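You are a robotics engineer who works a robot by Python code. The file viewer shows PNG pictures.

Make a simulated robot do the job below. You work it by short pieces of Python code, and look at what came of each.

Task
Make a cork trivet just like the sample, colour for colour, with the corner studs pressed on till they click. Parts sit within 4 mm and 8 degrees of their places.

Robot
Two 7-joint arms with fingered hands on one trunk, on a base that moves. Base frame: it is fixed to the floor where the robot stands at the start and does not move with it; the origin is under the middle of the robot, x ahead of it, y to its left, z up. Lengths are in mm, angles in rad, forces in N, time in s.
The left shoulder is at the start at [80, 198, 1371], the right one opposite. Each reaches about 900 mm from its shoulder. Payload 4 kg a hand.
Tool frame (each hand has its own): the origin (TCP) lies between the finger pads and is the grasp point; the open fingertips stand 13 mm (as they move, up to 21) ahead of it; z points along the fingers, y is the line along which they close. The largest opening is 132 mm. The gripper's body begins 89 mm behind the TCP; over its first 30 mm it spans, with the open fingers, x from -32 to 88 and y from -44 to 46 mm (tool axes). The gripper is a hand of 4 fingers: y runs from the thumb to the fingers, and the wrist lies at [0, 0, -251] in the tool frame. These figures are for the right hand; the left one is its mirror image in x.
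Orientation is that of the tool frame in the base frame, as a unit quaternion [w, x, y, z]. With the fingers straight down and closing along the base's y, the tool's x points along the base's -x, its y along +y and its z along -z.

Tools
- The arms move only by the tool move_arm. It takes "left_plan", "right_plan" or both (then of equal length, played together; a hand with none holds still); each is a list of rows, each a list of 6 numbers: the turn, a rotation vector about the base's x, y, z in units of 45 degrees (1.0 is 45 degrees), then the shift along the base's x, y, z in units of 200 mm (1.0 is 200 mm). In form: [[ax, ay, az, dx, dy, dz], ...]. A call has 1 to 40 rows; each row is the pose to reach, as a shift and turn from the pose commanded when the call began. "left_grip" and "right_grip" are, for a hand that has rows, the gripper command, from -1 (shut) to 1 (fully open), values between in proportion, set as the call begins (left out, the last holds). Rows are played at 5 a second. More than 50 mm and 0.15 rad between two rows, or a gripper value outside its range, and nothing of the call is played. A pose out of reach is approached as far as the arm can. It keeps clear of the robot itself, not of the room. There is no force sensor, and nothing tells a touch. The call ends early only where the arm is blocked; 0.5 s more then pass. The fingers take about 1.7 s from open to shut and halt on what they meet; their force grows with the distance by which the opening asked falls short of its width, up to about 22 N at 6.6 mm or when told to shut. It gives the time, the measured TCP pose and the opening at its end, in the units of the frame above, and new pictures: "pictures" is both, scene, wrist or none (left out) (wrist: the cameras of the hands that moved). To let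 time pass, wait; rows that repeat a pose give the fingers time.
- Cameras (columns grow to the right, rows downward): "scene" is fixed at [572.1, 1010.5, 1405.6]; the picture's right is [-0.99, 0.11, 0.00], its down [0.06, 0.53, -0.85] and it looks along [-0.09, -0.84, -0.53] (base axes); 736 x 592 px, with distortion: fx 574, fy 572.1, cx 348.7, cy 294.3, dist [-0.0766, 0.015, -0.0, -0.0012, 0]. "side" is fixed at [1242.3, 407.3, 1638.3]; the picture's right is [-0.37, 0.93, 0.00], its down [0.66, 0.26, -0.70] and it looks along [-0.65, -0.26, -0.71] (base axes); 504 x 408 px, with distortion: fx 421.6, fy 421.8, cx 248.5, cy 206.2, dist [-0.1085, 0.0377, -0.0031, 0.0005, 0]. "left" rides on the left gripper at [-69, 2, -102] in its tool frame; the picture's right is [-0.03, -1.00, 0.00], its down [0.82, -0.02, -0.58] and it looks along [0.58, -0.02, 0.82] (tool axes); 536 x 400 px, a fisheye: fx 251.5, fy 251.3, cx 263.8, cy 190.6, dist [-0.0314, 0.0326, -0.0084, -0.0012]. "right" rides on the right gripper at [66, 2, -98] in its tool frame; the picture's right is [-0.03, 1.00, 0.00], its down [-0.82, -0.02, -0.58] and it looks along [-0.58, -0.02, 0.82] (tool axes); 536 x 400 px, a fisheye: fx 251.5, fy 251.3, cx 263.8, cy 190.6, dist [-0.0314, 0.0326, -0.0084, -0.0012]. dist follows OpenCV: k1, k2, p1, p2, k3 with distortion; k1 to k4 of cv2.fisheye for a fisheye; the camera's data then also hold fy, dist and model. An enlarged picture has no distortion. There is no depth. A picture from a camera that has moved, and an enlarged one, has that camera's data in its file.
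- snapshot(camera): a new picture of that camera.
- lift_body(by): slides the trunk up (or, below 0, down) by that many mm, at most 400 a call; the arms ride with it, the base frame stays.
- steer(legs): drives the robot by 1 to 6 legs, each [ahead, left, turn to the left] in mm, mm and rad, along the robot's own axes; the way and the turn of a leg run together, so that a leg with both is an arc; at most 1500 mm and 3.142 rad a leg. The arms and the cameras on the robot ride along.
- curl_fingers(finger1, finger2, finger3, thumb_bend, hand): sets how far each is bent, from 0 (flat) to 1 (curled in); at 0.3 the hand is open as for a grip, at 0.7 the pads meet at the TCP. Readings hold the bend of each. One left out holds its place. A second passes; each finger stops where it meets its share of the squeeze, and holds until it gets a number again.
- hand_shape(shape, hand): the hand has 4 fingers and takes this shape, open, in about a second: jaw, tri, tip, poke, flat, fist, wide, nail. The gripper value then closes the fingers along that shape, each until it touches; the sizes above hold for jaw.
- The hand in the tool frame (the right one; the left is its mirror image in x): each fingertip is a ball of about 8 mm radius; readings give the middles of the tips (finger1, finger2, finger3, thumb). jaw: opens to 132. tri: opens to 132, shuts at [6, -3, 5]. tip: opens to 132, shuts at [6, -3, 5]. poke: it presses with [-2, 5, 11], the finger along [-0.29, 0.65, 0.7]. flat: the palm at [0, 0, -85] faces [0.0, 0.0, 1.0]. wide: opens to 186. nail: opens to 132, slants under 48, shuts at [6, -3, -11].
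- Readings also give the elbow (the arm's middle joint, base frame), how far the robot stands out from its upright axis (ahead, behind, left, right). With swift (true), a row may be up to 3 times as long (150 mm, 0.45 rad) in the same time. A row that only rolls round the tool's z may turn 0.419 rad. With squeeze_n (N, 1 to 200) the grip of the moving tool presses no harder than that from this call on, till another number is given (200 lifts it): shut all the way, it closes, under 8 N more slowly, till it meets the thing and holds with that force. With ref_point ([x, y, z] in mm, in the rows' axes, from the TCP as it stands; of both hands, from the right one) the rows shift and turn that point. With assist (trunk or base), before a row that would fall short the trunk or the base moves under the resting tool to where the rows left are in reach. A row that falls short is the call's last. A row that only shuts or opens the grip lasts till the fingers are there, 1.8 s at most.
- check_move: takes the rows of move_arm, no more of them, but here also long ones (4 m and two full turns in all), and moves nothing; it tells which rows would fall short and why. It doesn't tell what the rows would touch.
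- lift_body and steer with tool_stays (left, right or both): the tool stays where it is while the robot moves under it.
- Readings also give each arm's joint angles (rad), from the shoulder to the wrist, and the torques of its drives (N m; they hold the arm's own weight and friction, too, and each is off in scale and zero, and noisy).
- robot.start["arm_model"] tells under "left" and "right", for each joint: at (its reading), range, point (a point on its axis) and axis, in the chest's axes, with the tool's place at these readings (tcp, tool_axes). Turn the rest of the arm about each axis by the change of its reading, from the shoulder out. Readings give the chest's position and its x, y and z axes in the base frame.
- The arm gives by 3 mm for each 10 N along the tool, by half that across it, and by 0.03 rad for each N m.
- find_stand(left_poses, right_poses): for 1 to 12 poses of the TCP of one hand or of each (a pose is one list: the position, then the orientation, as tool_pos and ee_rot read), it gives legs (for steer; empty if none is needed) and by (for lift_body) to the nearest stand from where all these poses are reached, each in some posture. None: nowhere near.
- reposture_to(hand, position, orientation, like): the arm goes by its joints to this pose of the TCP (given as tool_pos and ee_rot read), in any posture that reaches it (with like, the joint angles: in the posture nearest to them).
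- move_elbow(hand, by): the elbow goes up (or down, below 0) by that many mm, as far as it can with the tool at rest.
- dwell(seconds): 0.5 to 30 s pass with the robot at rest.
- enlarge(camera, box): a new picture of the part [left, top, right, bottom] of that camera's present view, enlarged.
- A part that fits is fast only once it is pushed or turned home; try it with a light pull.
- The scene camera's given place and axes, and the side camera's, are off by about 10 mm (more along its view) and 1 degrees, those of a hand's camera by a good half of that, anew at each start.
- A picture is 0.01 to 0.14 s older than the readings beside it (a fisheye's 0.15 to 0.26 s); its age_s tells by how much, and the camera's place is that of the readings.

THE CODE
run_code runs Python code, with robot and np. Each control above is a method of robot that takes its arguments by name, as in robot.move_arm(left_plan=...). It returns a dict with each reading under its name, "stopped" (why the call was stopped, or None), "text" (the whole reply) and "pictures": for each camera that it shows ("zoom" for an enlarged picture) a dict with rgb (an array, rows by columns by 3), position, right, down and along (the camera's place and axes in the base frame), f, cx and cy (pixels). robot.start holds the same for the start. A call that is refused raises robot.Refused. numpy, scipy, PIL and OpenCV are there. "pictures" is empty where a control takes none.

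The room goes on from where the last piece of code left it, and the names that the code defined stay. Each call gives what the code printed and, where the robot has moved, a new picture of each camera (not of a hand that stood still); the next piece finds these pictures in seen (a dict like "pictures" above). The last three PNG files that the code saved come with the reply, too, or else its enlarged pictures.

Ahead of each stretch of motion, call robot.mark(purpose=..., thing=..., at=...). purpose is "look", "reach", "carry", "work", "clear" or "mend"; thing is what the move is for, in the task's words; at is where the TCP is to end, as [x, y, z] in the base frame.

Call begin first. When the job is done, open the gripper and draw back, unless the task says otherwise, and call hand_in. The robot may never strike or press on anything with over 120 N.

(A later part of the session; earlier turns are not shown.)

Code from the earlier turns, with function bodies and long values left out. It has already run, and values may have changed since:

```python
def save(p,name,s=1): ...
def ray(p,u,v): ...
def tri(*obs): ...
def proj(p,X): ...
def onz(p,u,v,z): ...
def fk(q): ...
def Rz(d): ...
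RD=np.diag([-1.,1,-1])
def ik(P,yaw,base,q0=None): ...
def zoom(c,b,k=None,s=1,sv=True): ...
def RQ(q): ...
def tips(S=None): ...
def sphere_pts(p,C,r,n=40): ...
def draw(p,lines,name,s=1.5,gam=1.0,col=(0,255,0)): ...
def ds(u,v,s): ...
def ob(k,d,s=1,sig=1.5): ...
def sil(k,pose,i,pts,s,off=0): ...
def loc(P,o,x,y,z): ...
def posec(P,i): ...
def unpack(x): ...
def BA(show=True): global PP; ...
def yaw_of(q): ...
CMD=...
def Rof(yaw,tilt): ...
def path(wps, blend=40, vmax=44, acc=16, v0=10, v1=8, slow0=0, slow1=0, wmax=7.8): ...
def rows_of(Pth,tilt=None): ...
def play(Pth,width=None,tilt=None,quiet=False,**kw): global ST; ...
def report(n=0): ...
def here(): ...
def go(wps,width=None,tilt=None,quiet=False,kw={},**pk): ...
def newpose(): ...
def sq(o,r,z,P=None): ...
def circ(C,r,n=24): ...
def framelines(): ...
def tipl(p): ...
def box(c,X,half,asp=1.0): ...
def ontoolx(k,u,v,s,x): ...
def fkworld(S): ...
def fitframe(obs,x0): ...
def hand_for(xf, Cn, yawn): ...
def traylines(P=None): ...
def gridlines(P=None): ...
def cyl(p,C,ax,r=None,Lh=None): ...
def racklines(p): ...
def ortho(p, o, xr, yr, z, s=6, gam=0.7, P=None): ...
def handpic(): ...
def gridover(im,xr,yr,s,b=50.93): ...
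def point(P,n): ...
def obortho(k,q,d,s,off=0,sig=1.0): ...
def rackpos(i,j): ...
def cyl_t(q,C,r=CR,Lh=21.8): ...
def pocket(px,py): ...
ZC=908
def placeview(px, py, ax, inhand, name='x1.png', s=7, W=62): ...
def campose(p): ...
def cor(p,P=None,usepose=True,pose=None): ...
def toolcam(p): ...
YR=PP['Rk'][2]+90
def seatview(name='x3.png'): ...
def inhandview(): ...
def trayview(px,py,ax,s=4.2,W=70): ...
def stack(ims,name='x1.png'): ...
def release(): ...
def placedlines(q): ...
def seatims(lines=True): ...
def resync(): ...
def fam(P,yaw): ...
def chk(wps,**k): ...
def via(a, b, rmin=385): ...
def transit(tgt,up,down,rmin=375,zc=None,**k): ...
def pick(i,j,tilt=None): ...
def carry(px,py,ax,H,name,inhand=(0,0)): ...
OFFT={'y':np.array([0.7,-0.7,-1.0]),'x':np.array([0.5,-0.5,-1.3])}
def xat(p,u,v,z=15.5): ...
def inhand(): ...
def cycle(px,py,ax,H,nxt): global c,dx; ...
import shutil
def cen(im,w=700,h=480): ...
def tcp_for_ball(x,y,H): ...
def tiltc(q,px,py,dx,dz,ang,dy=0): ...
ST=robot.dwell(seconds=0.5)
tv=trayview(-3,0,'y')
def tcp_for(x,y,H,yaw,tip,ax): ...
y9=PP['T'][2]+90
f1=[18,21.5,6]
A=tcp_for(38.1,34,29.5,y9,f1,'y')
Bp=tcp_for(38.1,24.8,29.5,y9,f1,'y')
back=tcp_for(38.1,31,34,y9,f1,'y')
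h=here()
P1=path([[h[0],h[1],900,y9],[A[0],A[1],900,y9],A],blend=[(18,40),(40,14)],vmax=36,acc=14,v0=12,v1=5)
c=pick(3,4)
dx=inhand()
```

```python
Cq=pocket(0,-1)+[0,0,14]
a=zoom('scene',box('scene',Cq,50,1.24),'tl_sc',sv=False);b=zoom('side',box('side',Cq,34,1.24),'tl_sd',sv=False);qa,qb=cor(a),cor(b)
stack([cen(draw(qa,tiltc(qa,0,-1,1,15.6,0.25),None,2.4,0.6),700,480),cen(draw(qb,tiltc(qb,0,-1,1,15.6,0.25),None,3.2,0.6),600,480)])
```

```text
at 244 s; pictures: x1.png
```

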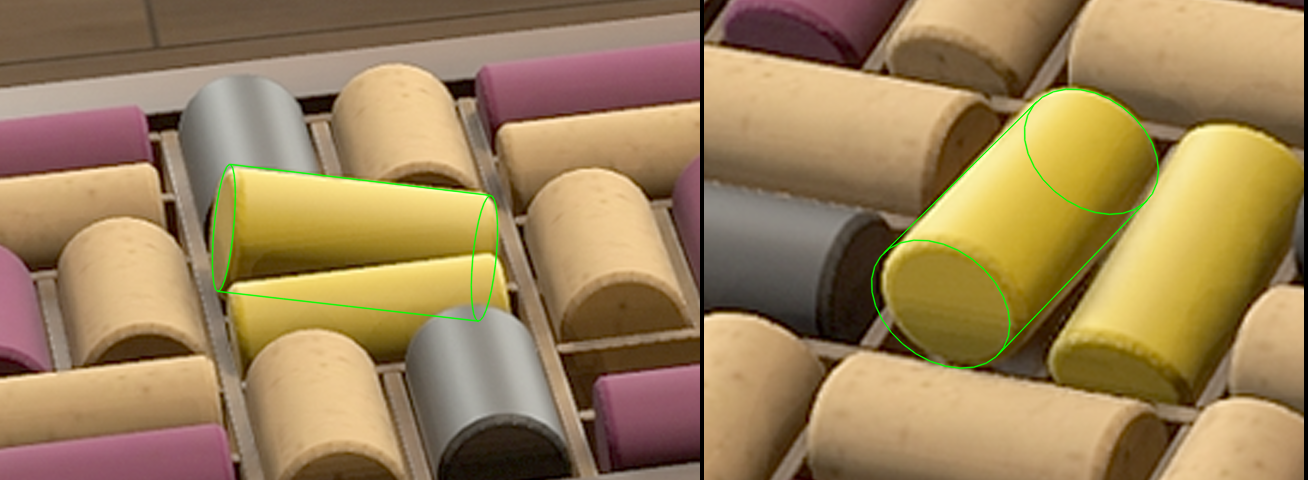

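```python
carry(-4,3,'x',30.8,c,(dx+0.3,0))
robot.mark(purpose='clear',thing='cork',at=[float(v) for v in CMD['p']]);play([here()],width=35)
OFFT['x']=np.array([-0.2,-0.8,-0.6]);y0=PP['T'][2];tb=[18,-25.3,5.2]
A=tcp_for(34,-12.4,30,y0,tb,'x');Bp=tcp_for(24.6,-12.4,30,y0,tb,'x');back=tcp_for(31,-12.4,36,y0,tb,'x');h=here()
robot.mark(purpose='mend',thing='yellow cork',at=[float(v) for v in Bp[:3]])
P1=path([[h[0],h[1],902,y0],[A[0],A[1],902,y0],A],blend=[(18,40),(30,14)],vmax=36,acc=14,v0=12,v1=5)
play(np.vstack([P1,[A+(Bp-A)*f for f in (0.4,0.72,1,1)],back]))
stack(seatims(),'x2.png')
```

```text
place -4 3 reading-wanted [-1.4  0.3  0.2] w 19.7 t 249.2 q [1.157, -0.225, 0.559, 1.583, 2.182, 2.473, -0.162]
t 250.7 rows 1 pos [600.2, -166.9, 877.7] err [-0.3  1.   0.9] rot err mrad [ 4. -2. -4.] w 35.8 stopped None
   tips [[17.7, 25.4, 5.0], [-17.4, 24.1, 5.1], [-18.0, -24.7, 5.6], [18.9, -24.8, 4.6]] q [1.159, -0.227, 0.559, 1.583, 2.182, 2.473, -0.164]
t 253.6 rows 11 pos [702.7, -177.7, 882.3] err [-0.4  0.8  0.2] rot err mrad [ 4. -2. -4.] w 35.8 stopped None
   tips [[17.7, 25.4, 5.0], [-17.4, 24.1, 5.1], [-18.1, -26.1, 5.2], [17.1, -25.8, 5.1]] q [1.04, 0.127, 0.422, 1.316, 2.251, 2.377, 0.024]
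at 254 s; pictures: scene, right, side, x2.png
```

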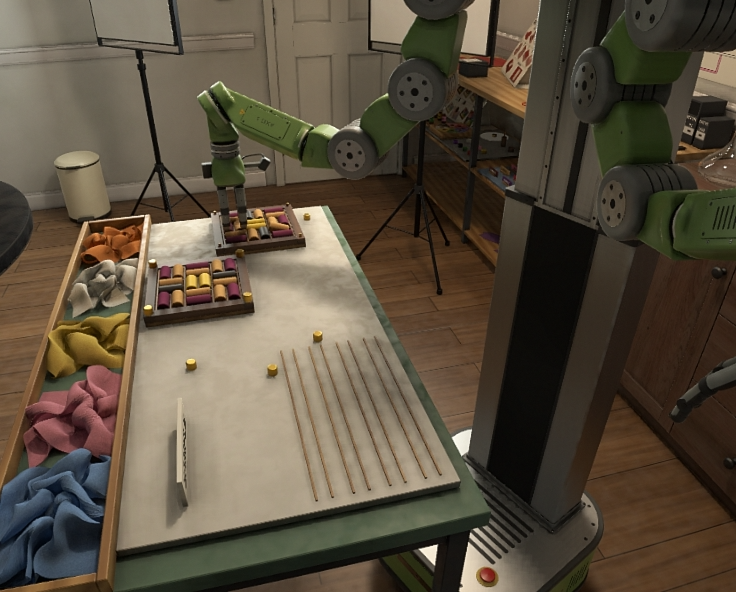

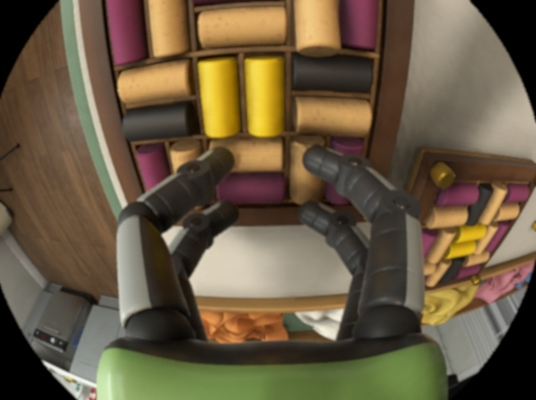

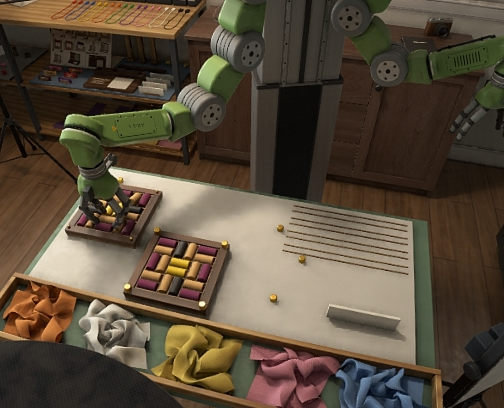

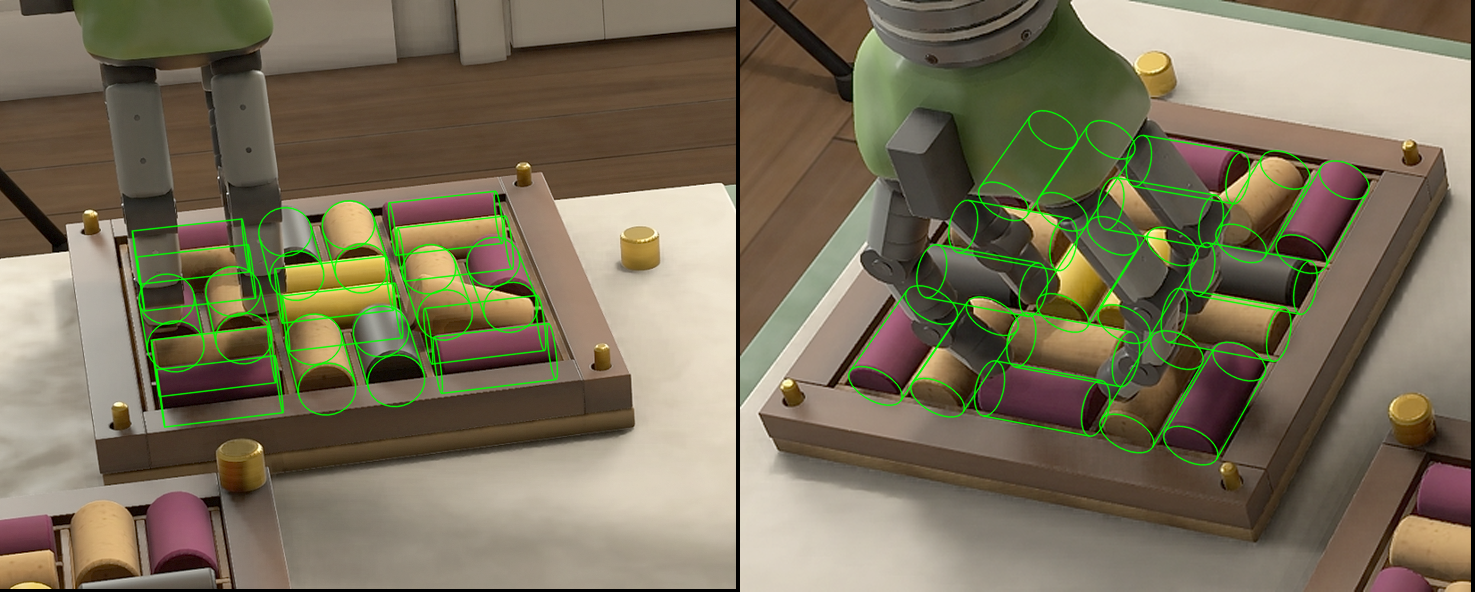

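```python
Cq=pocket(-4,3)+[0,0,14]
a=zoom('scene',box('scene',Cq,50,1.24),'tl_sc',sv=False);b=zoom('side',box('side',Cq,34,1.24),'tl_sd',sv=False);qa,qb=cor(a),cor(b)
r_=zoom('right',[275,0,365,80],'tmp3',sv=False)
stack([cen(draw(qa,tiltc(qa,-4,3,3,15.6,0.25),None,2.4,0.6),700,480),cen(draw(qb,tiltc(qb,-4,3,3,15.6,0.25),None,3.2,0.6),600,480),draw(r_,[],None,0.9,0.7)])
```

```text
at 254 s; pictures: x1.png
```

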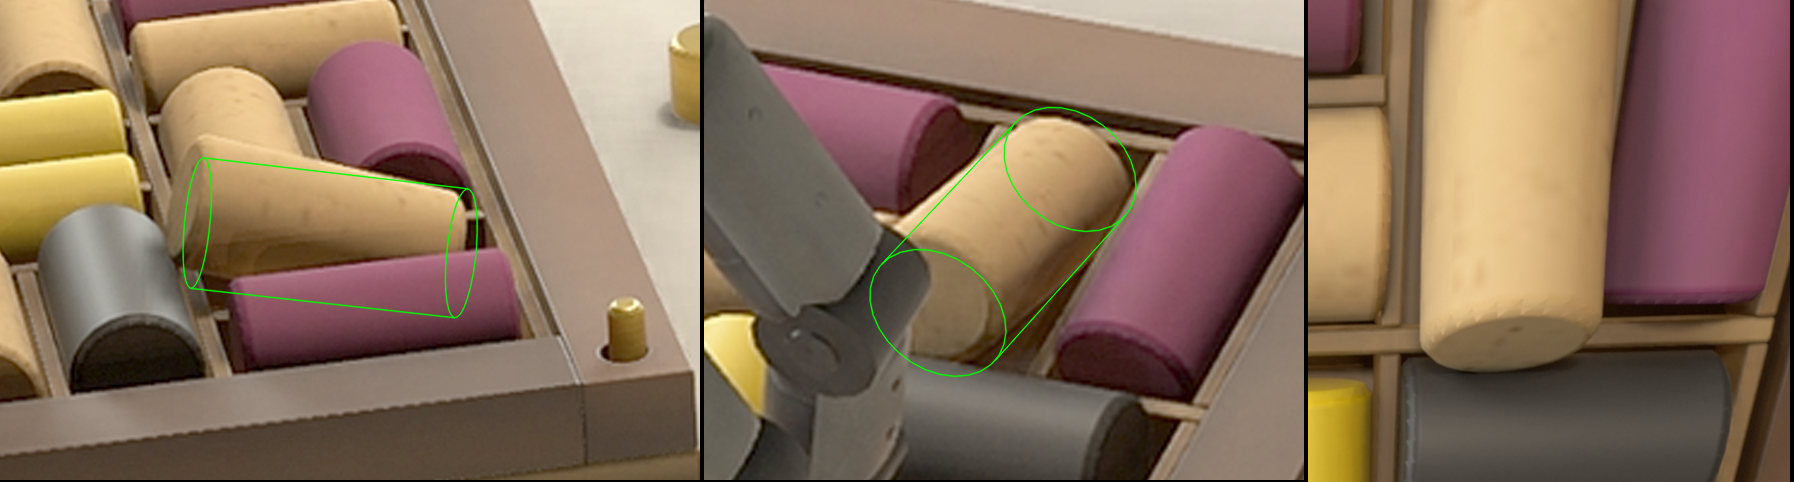

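```python
tb=[17.6,-25.6,5.1]
A=tcp_for(-13,38.1,30.3,y0,tb,'x');Bp=tcp_for(-26.3,38.1,30,y0,tb,'x');back=tcp_for(-19,38.1,37,y0,tb,'x');h=here()
robot.mark(purpose='mend',thing='natural cork',at=[float(v) for v in Bp[:3]])
P1=path([[A[0]+3,A[1],h[2]+3,y0],A],blend=[(25,8)],vmax=26,acc=14,v0=12,v1=5)
play(np.vstack([P1,[A+(Bp-A)*f for f in (0.35,0.6,0.82,1,1)],back]))
stack(seatims(False),'x2.png')
```

```text
t 256.1 rows 10 pos [645.3, -133.5, 883.1] err [-0.6  2.1  0.1] rot err mrad [ 2.  4. -2.] w 35.9 stopped None
   tips [[17.7, 25.4, 5.0], [-17.4, 24.1, 5.1], [-17.9, -25.6, 4.0], [17.1, -25.8, 5.1]] q [1.011, -0.143, 0.538, 1.532, 2.157, 2.499, -0.04]
at 256 s; pictures: scene, right, side, x2.png
```

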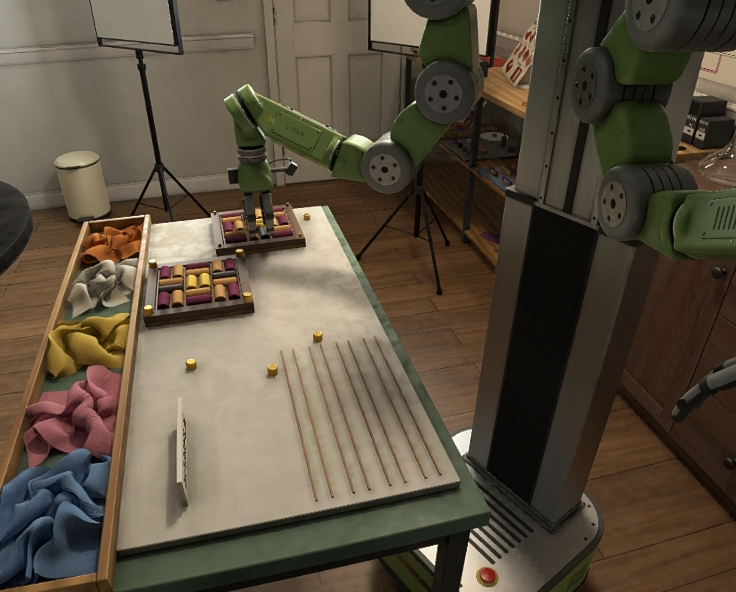

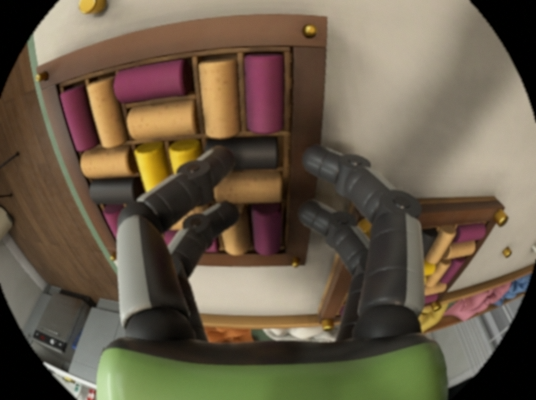

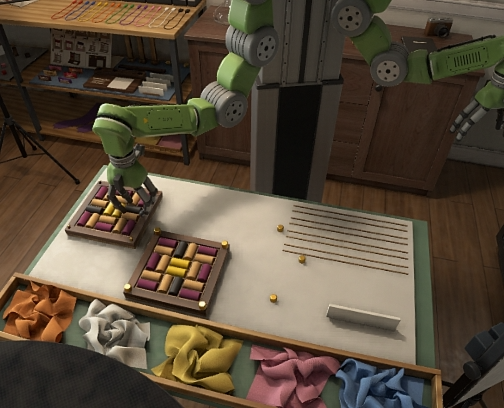

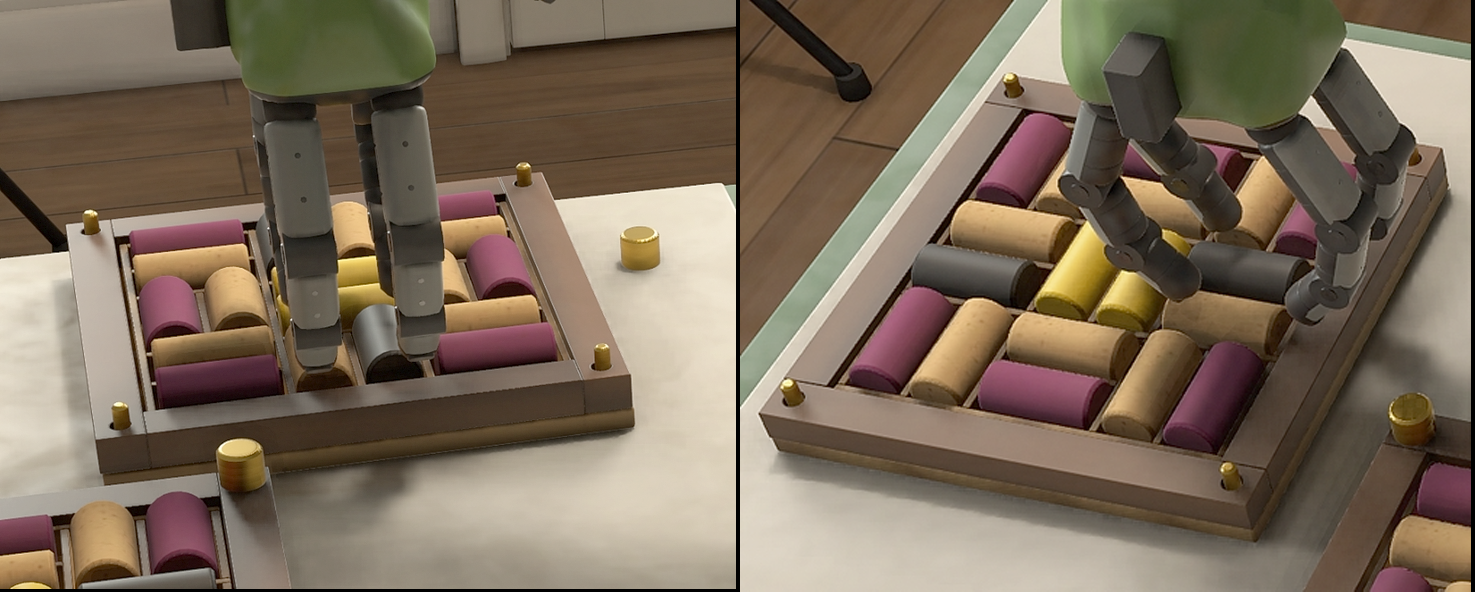

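```python
Z0=PP['z0'][0];HS=PP['hs'][0];HF=PP['hF'][0];OFFS=np.array([0.1,-0.9,-0.3])
def stud_tcp(P,yaw,pair,zb,off): # stud's axis at P, its bottom at height zb
    return np.r_[np.r_[P[:2],zb+15]-Rz(yaw)@RD@np.array([pair[0],pair[1],0.])+off,yaw]
def studl(C,r=7.4,up=1,h=12.5): return [circ(C,r),circ(np.array(C)+[0,0,up*h],r)]
tgt=stud_tcp(PP['st0'],y0,(-18,0),Z0,OFFS);h=here()
robot.mark(purpose='reach',thing='corner stud',at=[float(v) for v in tgt[:3]])
go([[h[0],h[1],897,y0],[tgt[0],tgt[1],897,y0],tgt],width=26,blend=[(12,30),(40,24)],vmax=36,acc=12,v0=12,v1=5,slow1=4)
play([here()],width=0,squeeze_n=200)
a=zoom('right',[215,165,325,255],'s_r',sv=False);q=toolcam(a)
b=zoom('scene',box('scene',np.r_[PP['st0'],Z0+15],50,1.24),'tmp',sv=False);qb=cor(b)
stack([draw(q,studl([-18,0,15],up=-1),None,1.5,0.7),cen(draw(qb,studl(np.r_[PP['st0'],Z0]),None,2,0.6),900,800)])
```

```text
t 258.3 rows 9 pos [520.2, -265.1, 847.7] err [-0.2  0.8  0.2] rot err mrad [ 4.  4. -2.] w 24.8 stopped None
   tips [[18.2, 21.6, 5.4], [-18.1, 20.5, 4.8], [-18.3, -21.4, 5.2], [17.7, -20.6, 6.3]] q [1.506, -0.169, 0.51, 1.482, 2.297, 2.306, -0.394]
t 259.8 rows 1 pos [519.7, -265.2, 847.7] err [-0.7  0.7  0.2] rot err mrad [ 2.  4. -2.] w 1.0 stopped None
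   tips [[17.7, 5.5, 5.1], [-17.7, 13.6, 5.1], [-18.2, -11.8, 4.9], [18.4, -3.2, 4.3]] q [1.508, -0.171, 0.51, 1.484, 2.297, 2.304, -0.396]
at 260 s; pictures: scene, right, side, x1.png
```

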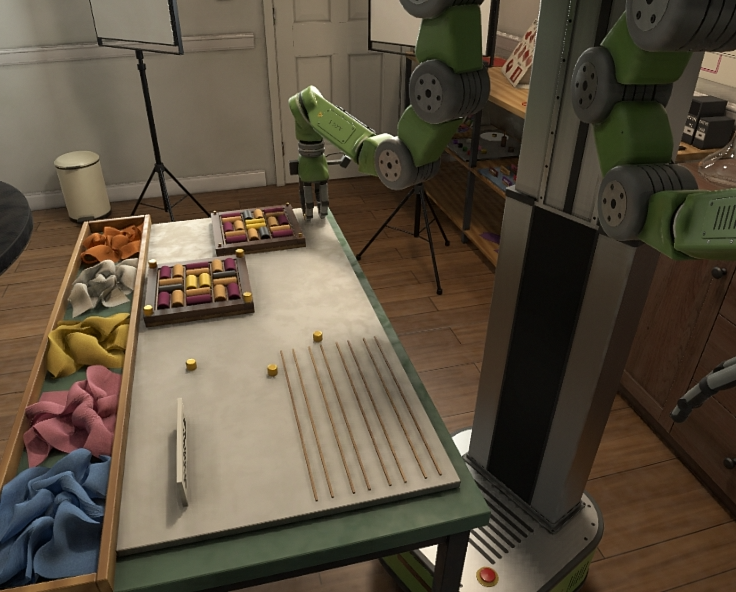

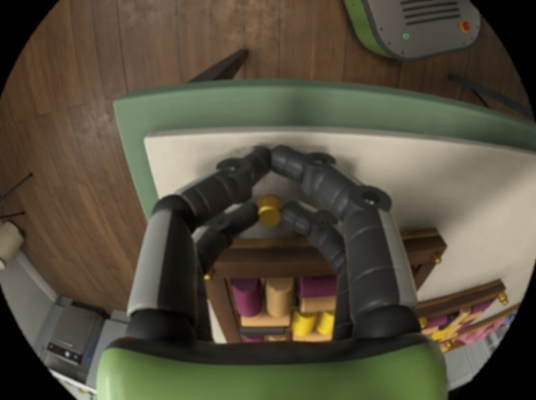

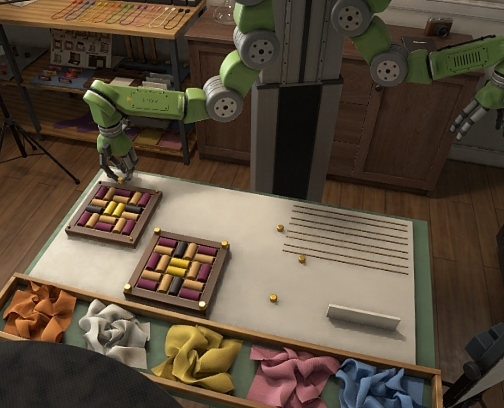

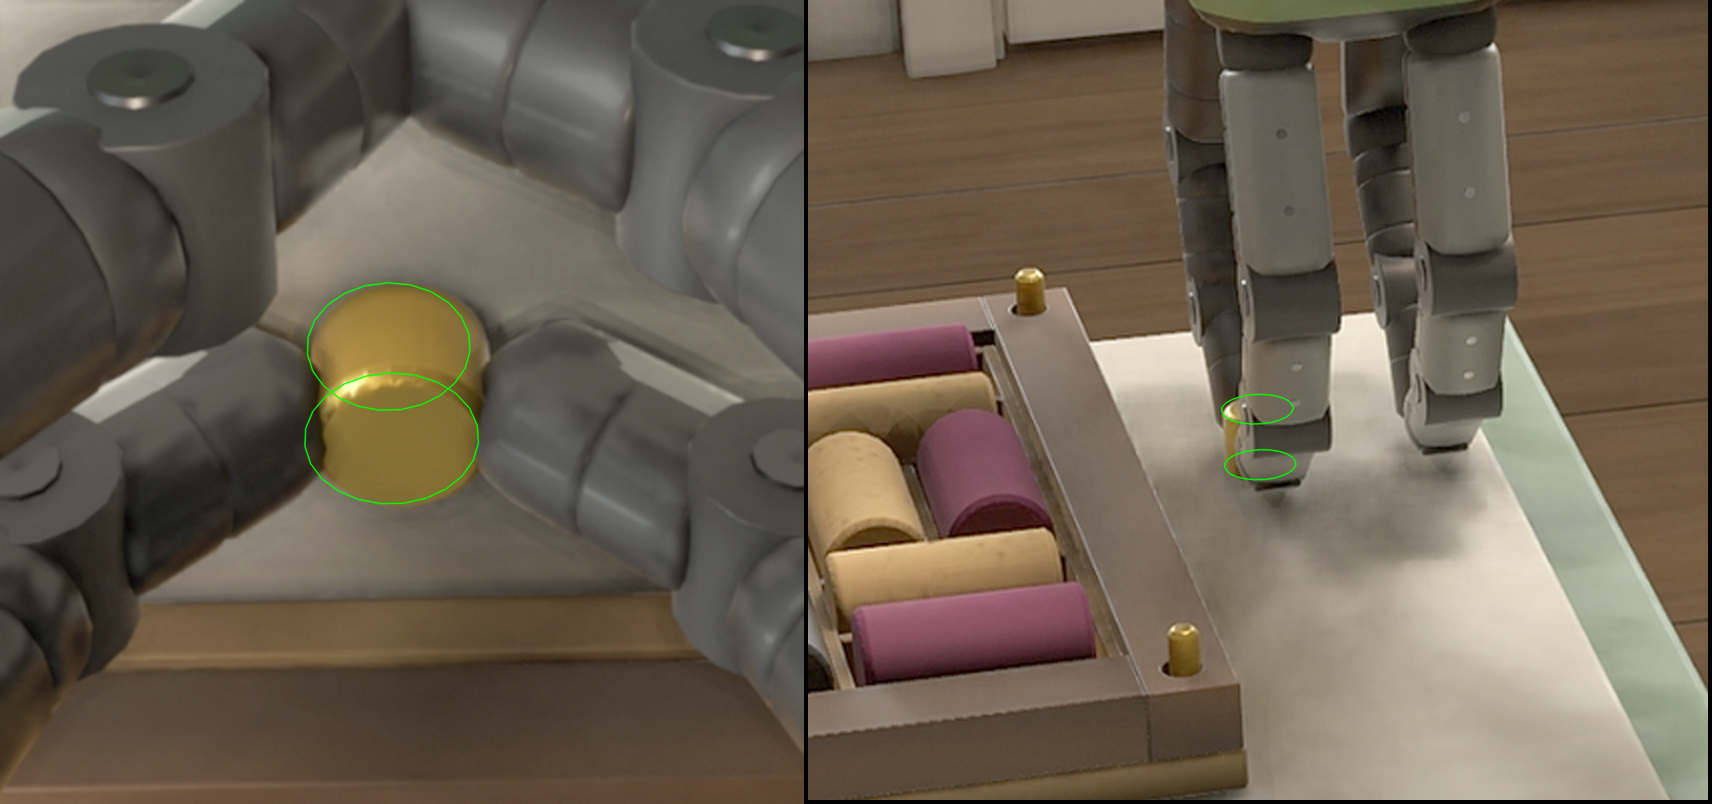

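```python
ZP=Z0+PP['hp'][0];ZF=ZP+HF;ZPIN=ZP+PP['hpin'][0];print(ZF,ZPIN)
ins=np.array([-18.3,0.9]);pin=point(PP,'p--')
tgt=stud_tcp(pin,y0,ins,ZPIN+6,OFFS);h=here()
robot.mark(purpose='carry',thing='corner stud',at=[float(v) for v in stud_tcp(pin,y0,ins,ZF,0*OFFS)[:3]])
Pth=path([[h[0],h[1],tgt[2]+4,y0],[tgt[0],tgt[1],tgt[2]+4,y0],tgt],blend=[(14,20),(15,4)],vmax=24,acc=9,v0=10,v1=3)
play(np.vstack([Pth,tgt,tgt]))
def pinl(n,r=2.2):
    P_=point(PP,'p'+n);return [(circ(np.r_[P_[:2],z],r),(255,60,60)) for z in (ZF,ZPIN-1)]
def studview(n,ins,zb,name='x1.png'):
    P_=point(PP,'p'+n);t=CMD['p']-OFFS
    a=zoom('right',box('right',np.r_[P_[:2],ZPIN+2],42),'s_r',sv=False);q=cor(a,pose=(t,CMD['R']))
    C_=t+CMD['R']@np.r_[ins,15]
    ia=draw(q,studl(C_,7.7)+pinl(n)+[sq('T',PP['o'][0],PP['hp'][0]+HF)],None,1.25,0.7)
    b=zoom('scene',box('scene',np.r_[P_[:2],ZPIN+2],50,1.24),'s_sc',sv=False);qb=cor(b)
    c_=zoom('side',box('side',np.r_[P_[:2],ZPIN+2],34,1.24),'s_sd',sv=False);qc=cor(c_)
    def around(q_,s,w=600,h=670):
        im=draw(q_,studl(C_,7.7)+pinl(n),None,s,0.6);u,v=(proj(q_,np.r_[P_[:2],ZPIN+2])[0]*s).astype(int)
        im=np.pad(im,((h,h),(w,w),(0,0)));return im[v+h-h//2:v+h+h//2,u+w-w//2:u+w+w//2]
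    stack([ia,around(qb,3),around(qc,4)],name)
studview('--',ins,ZPIN+6)
```

```text
854.9598767158197 863.023697706603
t 261.6 rows 8 pos [563.6, -301.1, 883.4] err [-1.5  0.1 -0.3] rot err mrad [ 4.  4. -2.] w 1.1 stopped None
   tips [[18.5, 6.5, 4.5], [-17.8, 13.2, 5.0], [-18.2, -11.8, 4.9], [17.9, -2.9, 3.5]] q [1.466, 0.005, 0.543, 1.33, 2.225, 2.407, -0.426]
at 262 s; pictures: scene, right, side, x1.png
```

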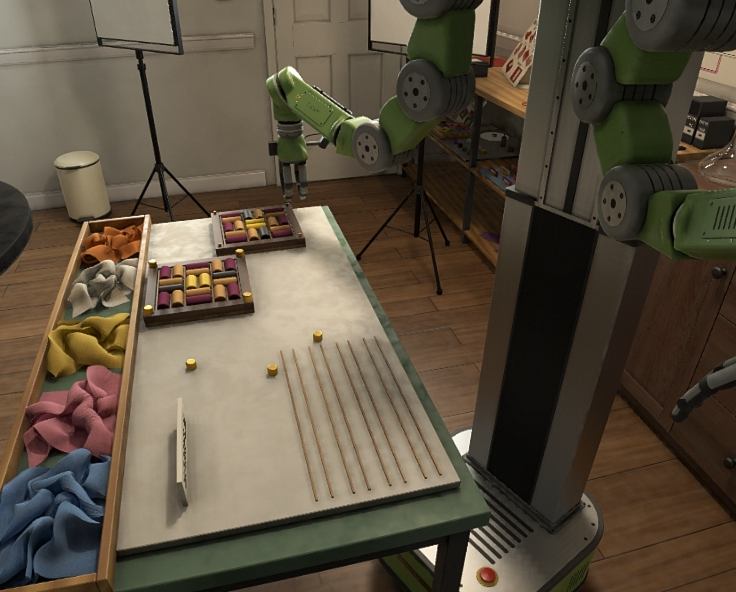

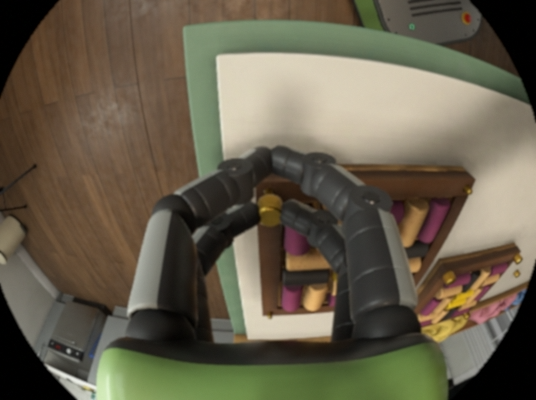

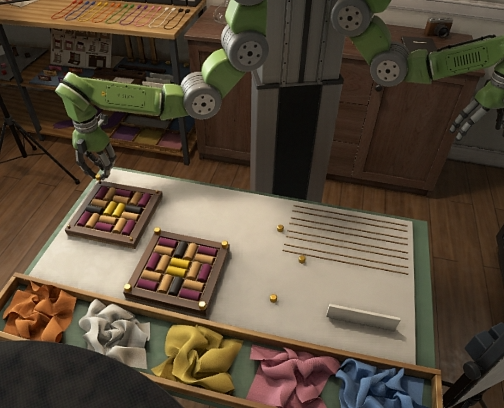

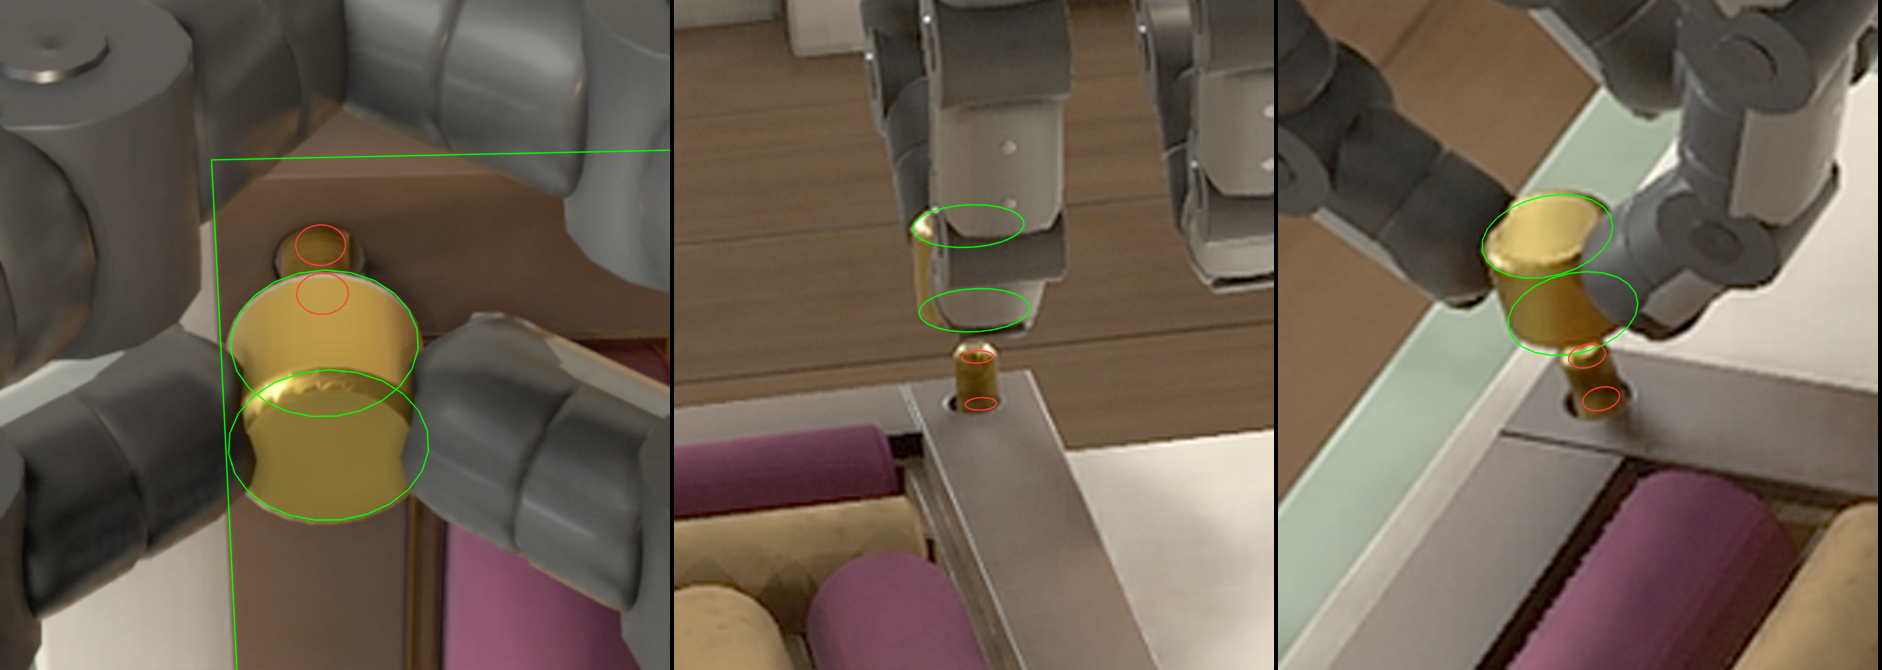

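```python
def jac():
    q=np.array(ST['right_joint angles']);a0=fk(q)[0];return np.array([(fk(q+1e-5*e)[0]-a0)/1e-5 for e in np.eye(7)])/1000
def force(t0):
    J=jac()[1:4,2];d=(np.array(ST['right_joint torques'])-t0)[1:4];return -J@d/(J@J)
T0=np.array(ST['right_joint torques'])
h=here()+[0.7,0.1,0,0];z_seat=h[2]-(ZPIN+6-ZF)
robot.mark(purpose='work',thing='corner stud',at=[float(h[0]),float(h[1]),float(z_seat)])
play([np.r_[h[:2],z,y0] for z in z_seat+np.array([10,6.5,3.5,1,-1.5])]);print('F',force(T0),ST['right_joint torques'],T0)
def seatcheck(n,name='x1.png'):
    P_=point(PP,'p'+n);C_=np.r_[P_[:2],ZF]
    b=zoom('scene',box('scene',C_,50,1.24),'s_sc',sv=False);qb=cor(b)
    c_=zoom('side',box('side',C_,34,1.24),'s_sd',sv=False);qc=cor(c_)
    a=zoom('right',[222,135,318,240],'s_r',sv=False)
    def around(q_,s,w=560,h=600):
        im=draw(q_,studl(C_,7.7),None,s,0.6);u,v=(proj(q_,C_+[0,0,8])[0]*s).astype(int)
        im=np.pad(im,((h,h),(w,w),(0,0)));return im[v+h-h//2:v+h+h//2,u+w-w//2:u+w+w//2]
    stack([draw(a,[],None,1.12,0.7),around(qb,3),around(qc,4)],name)
seatcheck('--')
```

```text
t 263.1 rows 5 pos [565.3, -300.3, 868.7] err [-0.5  0.8  0.5] rot err mrad [ 2.  2. -2.] w 1.0 stopped None
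   tips [[18.5, 6.5, 4.5], [-17.8, 13.2, 5.0], [-18.2, -11.8, 4.9], [17.9, -2.9, 3.5]] q [1.464, 0.019, 0.496, 1.326, 2.276, 2.337, -0.374]
F 1.278328411974124 [-0.18, 10.49, 6.65, 6.01, 0.11, 0.1, -0.14] [-0.06 10.88  6.98  6.88  0.04 -0.2   0.02]
at 263 s; pictures: scene, right, side, x1.png
```

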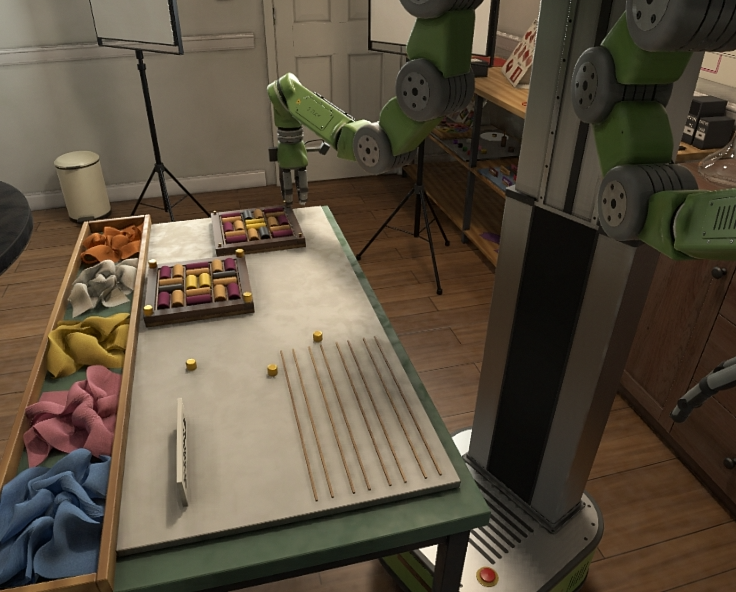

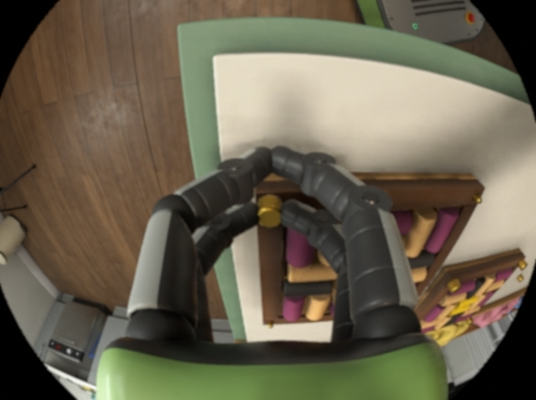

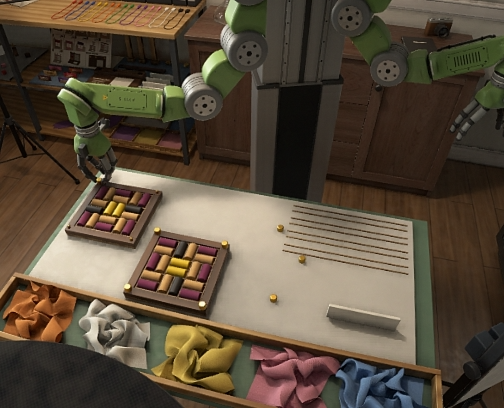

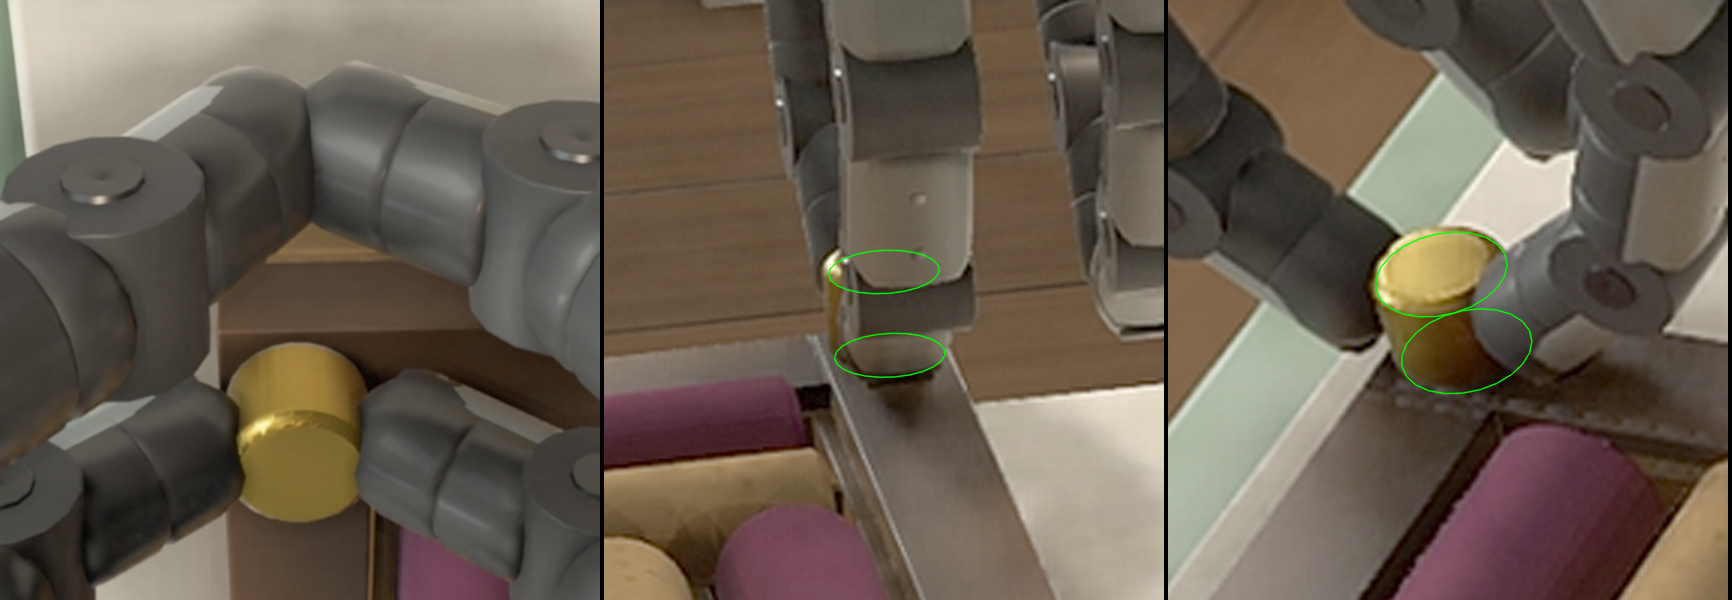

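```python
play([np.r_[h[:2],z,y0] for z in z_seat+np.array([-4,-6.5])]);print('F',force(T0),ST['right_joint torques'],T0)
seatcheck('--')
```

```text
t 263.9 rows 2 pos [564.6, -300.1, 868.6] err [-1.2  1.   5.4] rot err mrad [ 2. -2.  0.] w 1.1 stopped None
   tips [[18.5, 6.5, 4.5], [-17.2, 13.0, 3.4], [-18.2, -11.8, 4.9], [17.9, -2.9, 3.5]] q [1.468, 0.023, 0.489, 1.326, 2.288, 2.325, -0.37]
F 8.104530645648632 [0.21, 7.04, 4.62, 3.6, -0.49, -0.63, -0.08] [-0.06 10.88  6.98  6.88  0.04 -0.2   0.02]
at 264 s; pictures: scene, side, x1.png
```

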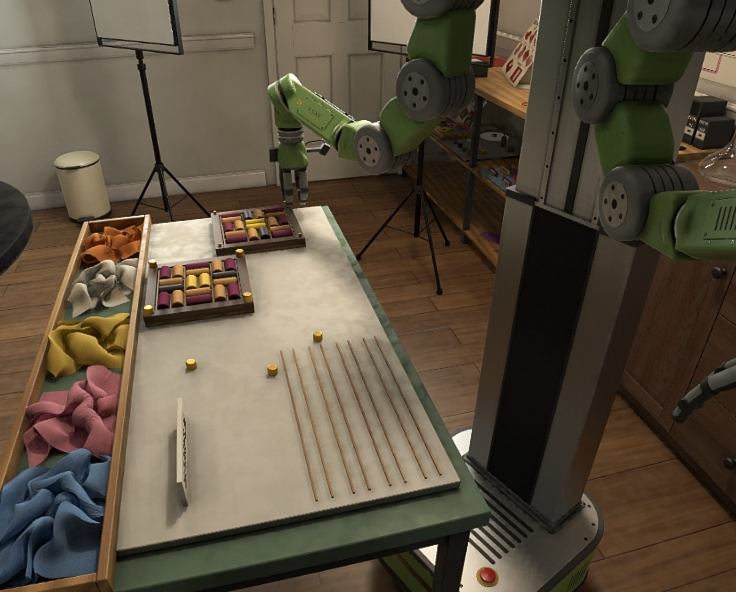

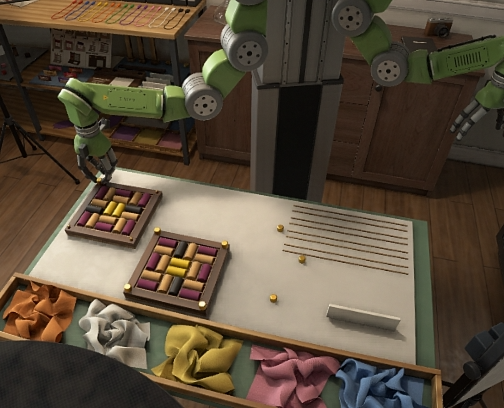

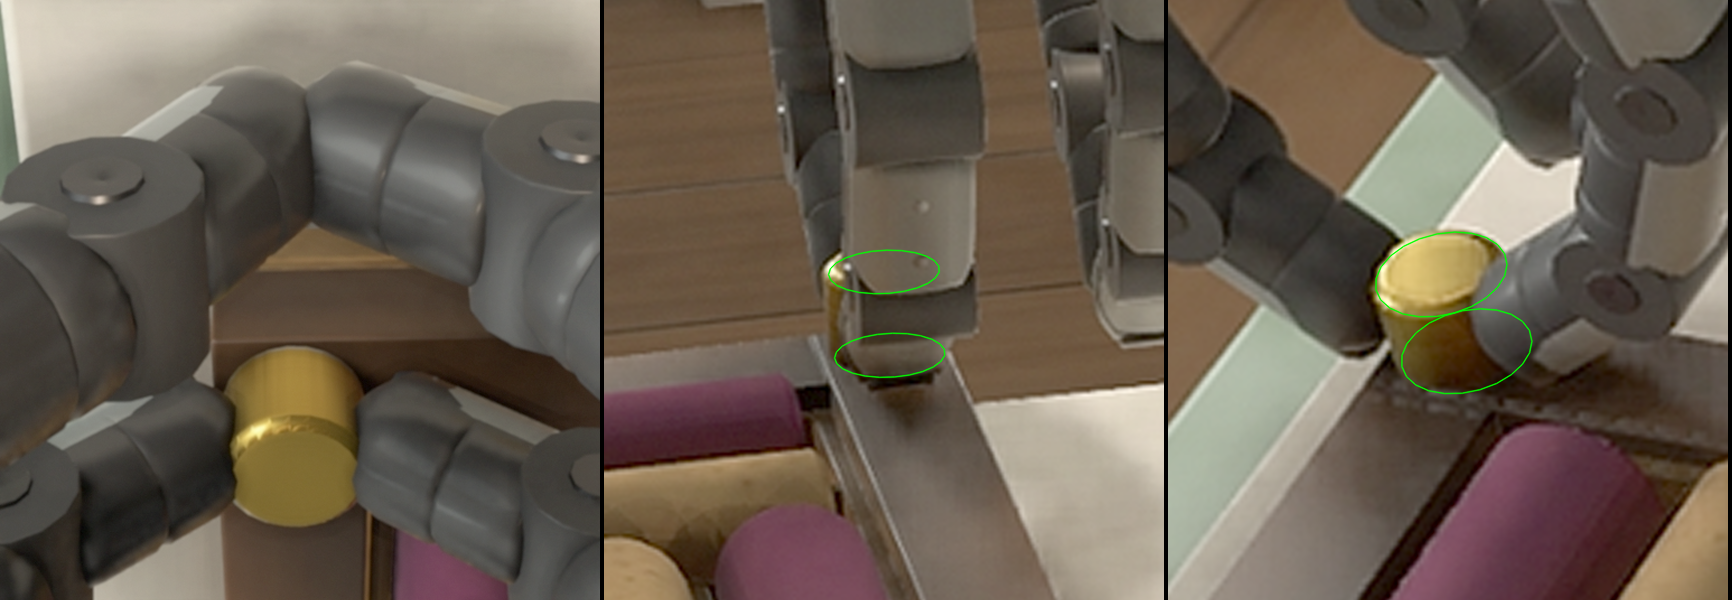

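```python
play([np.r_[h[:2],z,y0] for z in z_seat+np.array([-2,0.5,3,4])],width=0,squeeze_n=2);print('F',force(T0),ST['right_joint torques'],T0)
seatcheck('--')
```

```text
t 265.1 rows 4 pos [564.4, -300.2, 872.0] err [-1.4  0.9 -1.7] rot err mrad [ 2.  6. -4.] w 1.1 stopped None
   tips [[18.4, 7.7, 4.6], [-17.9, 14.1, 5.1], [-17.5, -13.6, 5.7], [17.7, -4.7, 5.0]] q [1.464, 0.012, 0.51, 1.328, 2.258, 2.358, -0.389]
F -2.823912250304726 [-0.41, 12.35, 8.18, 7.3, -0.07, -0.09, -0.07] [-0.06 10.88  6.98  6.88  0.04 -0.2   0.02]
at 265 s; pictures: scene, right, side, x1.png
```

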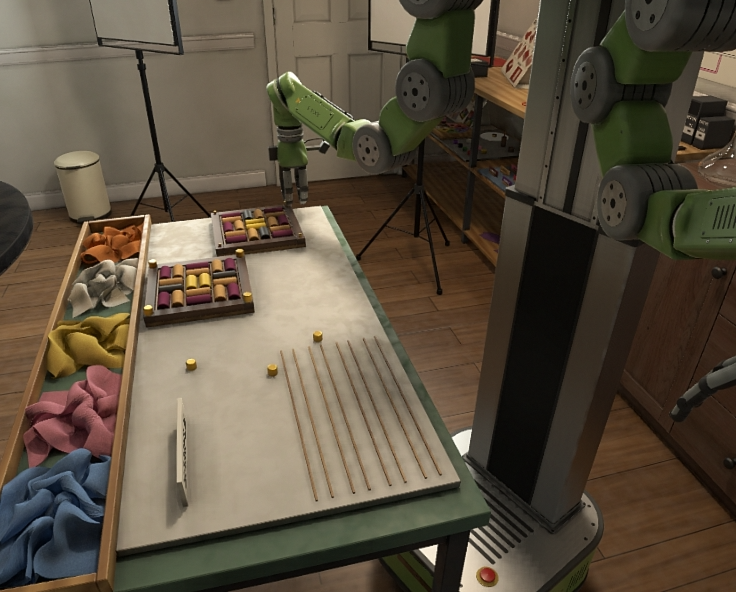

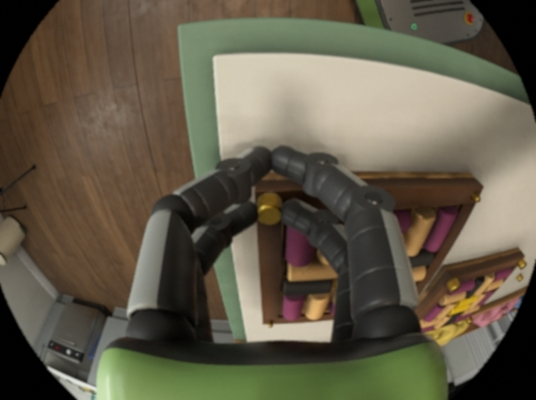

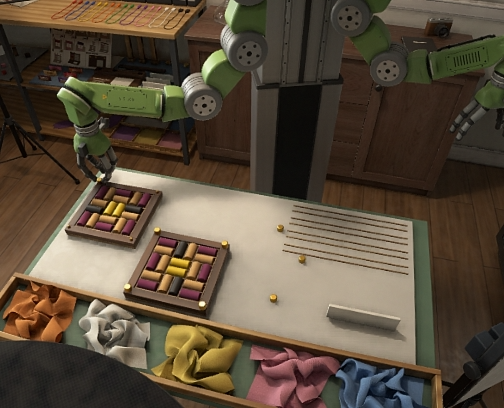

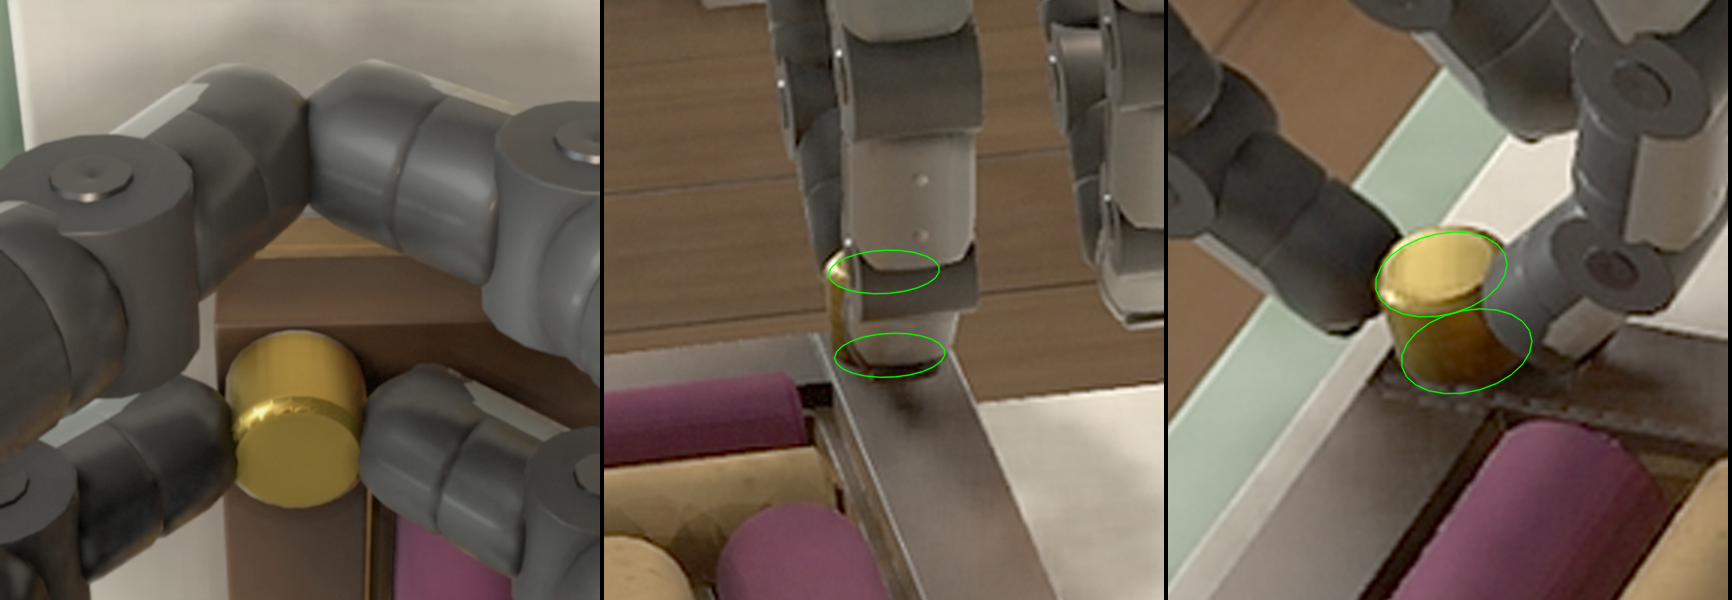

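```python
def letgo():
    robot.mark(purpose='clear',thing='corner stud',at=[float(v) for v in CMD['p']]);play([here()],width=26,squeeze_n=200,quiet=True)
def pickstud(k,yaw,px,off):
    tgt=stud_tcp(PP[k],yaw,(px,0),Z0+0.4,off);h=here()
    robot.mark(purpose='reach',thing='corner stud',at=[float(v) for v in tgt[:3]])
    play(transit(tgt,min(26,ZC-h[2]-8),32,v1=5,slow1=4),quiet=True)
    play([here()],width=0,squeeze_n=200)
    bx=[215,165,325,255] if px<0 else [215,110,325,200]
    a=zoom('right',bx,'s_r',sv=False);q=toolcam(a)
    return draw(q,studl([px,0,15.4],7.7,up=-1),None,1.3,0.7)
def aroundpic(cam,C_,s,w=500,h=500,lines=True):
    b=zoom(cam,box(cam,C_,50 if cam=='scene' else 34,1.24),'s_x',sv=False);q_=cor(b)
    im=draw(q_,studl(C_,7.7) if lines else [],None,s,0.6);u,v=(proj(q_,np.array(C_)+[0,0,6])[0]*s).astype(int)
    im=np.pad(im,((h,h),(w,w),(0,0)));return im[v+h-h//2:v+h+h//2,u+w-w//2:u+w+w//2]
letgo()
im=pickstud('st1',YR,-18,np.array([0,-0.4,-0.3]))
Cs=np.r_[point(PP,'s--')[:2],ZF];Cn=np.r_[pin[:2],ZF]
stack([im,np.vstack([aroundpic('scene',Cn,4,450,350),aroundpic('scene',Cs,3.3,450,350)]),np.vstack([aroundpic('side',Cn,5,450,350),aroundpic('side',Cs,4.2,450,350)])])
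```

```text
t 271.7 rows 1 pos [544.6, 211.1, 848.2] err [-0.3  1.7  0.3] rot err mrad [-3.  3.  3.] w 1.5 stopped None
   tips [[18.8, 4.0, 4.2], [-18.1, 4.0, 1.8], [-18.2, -4.6, 1.6], [18.7, -5.6, 4.1]] q [-0.119, -0.426, 0.524, 1.742, 2.276, 2.335, -0.351]
at 272 s; pictures: scene, right, side, x1.png
```

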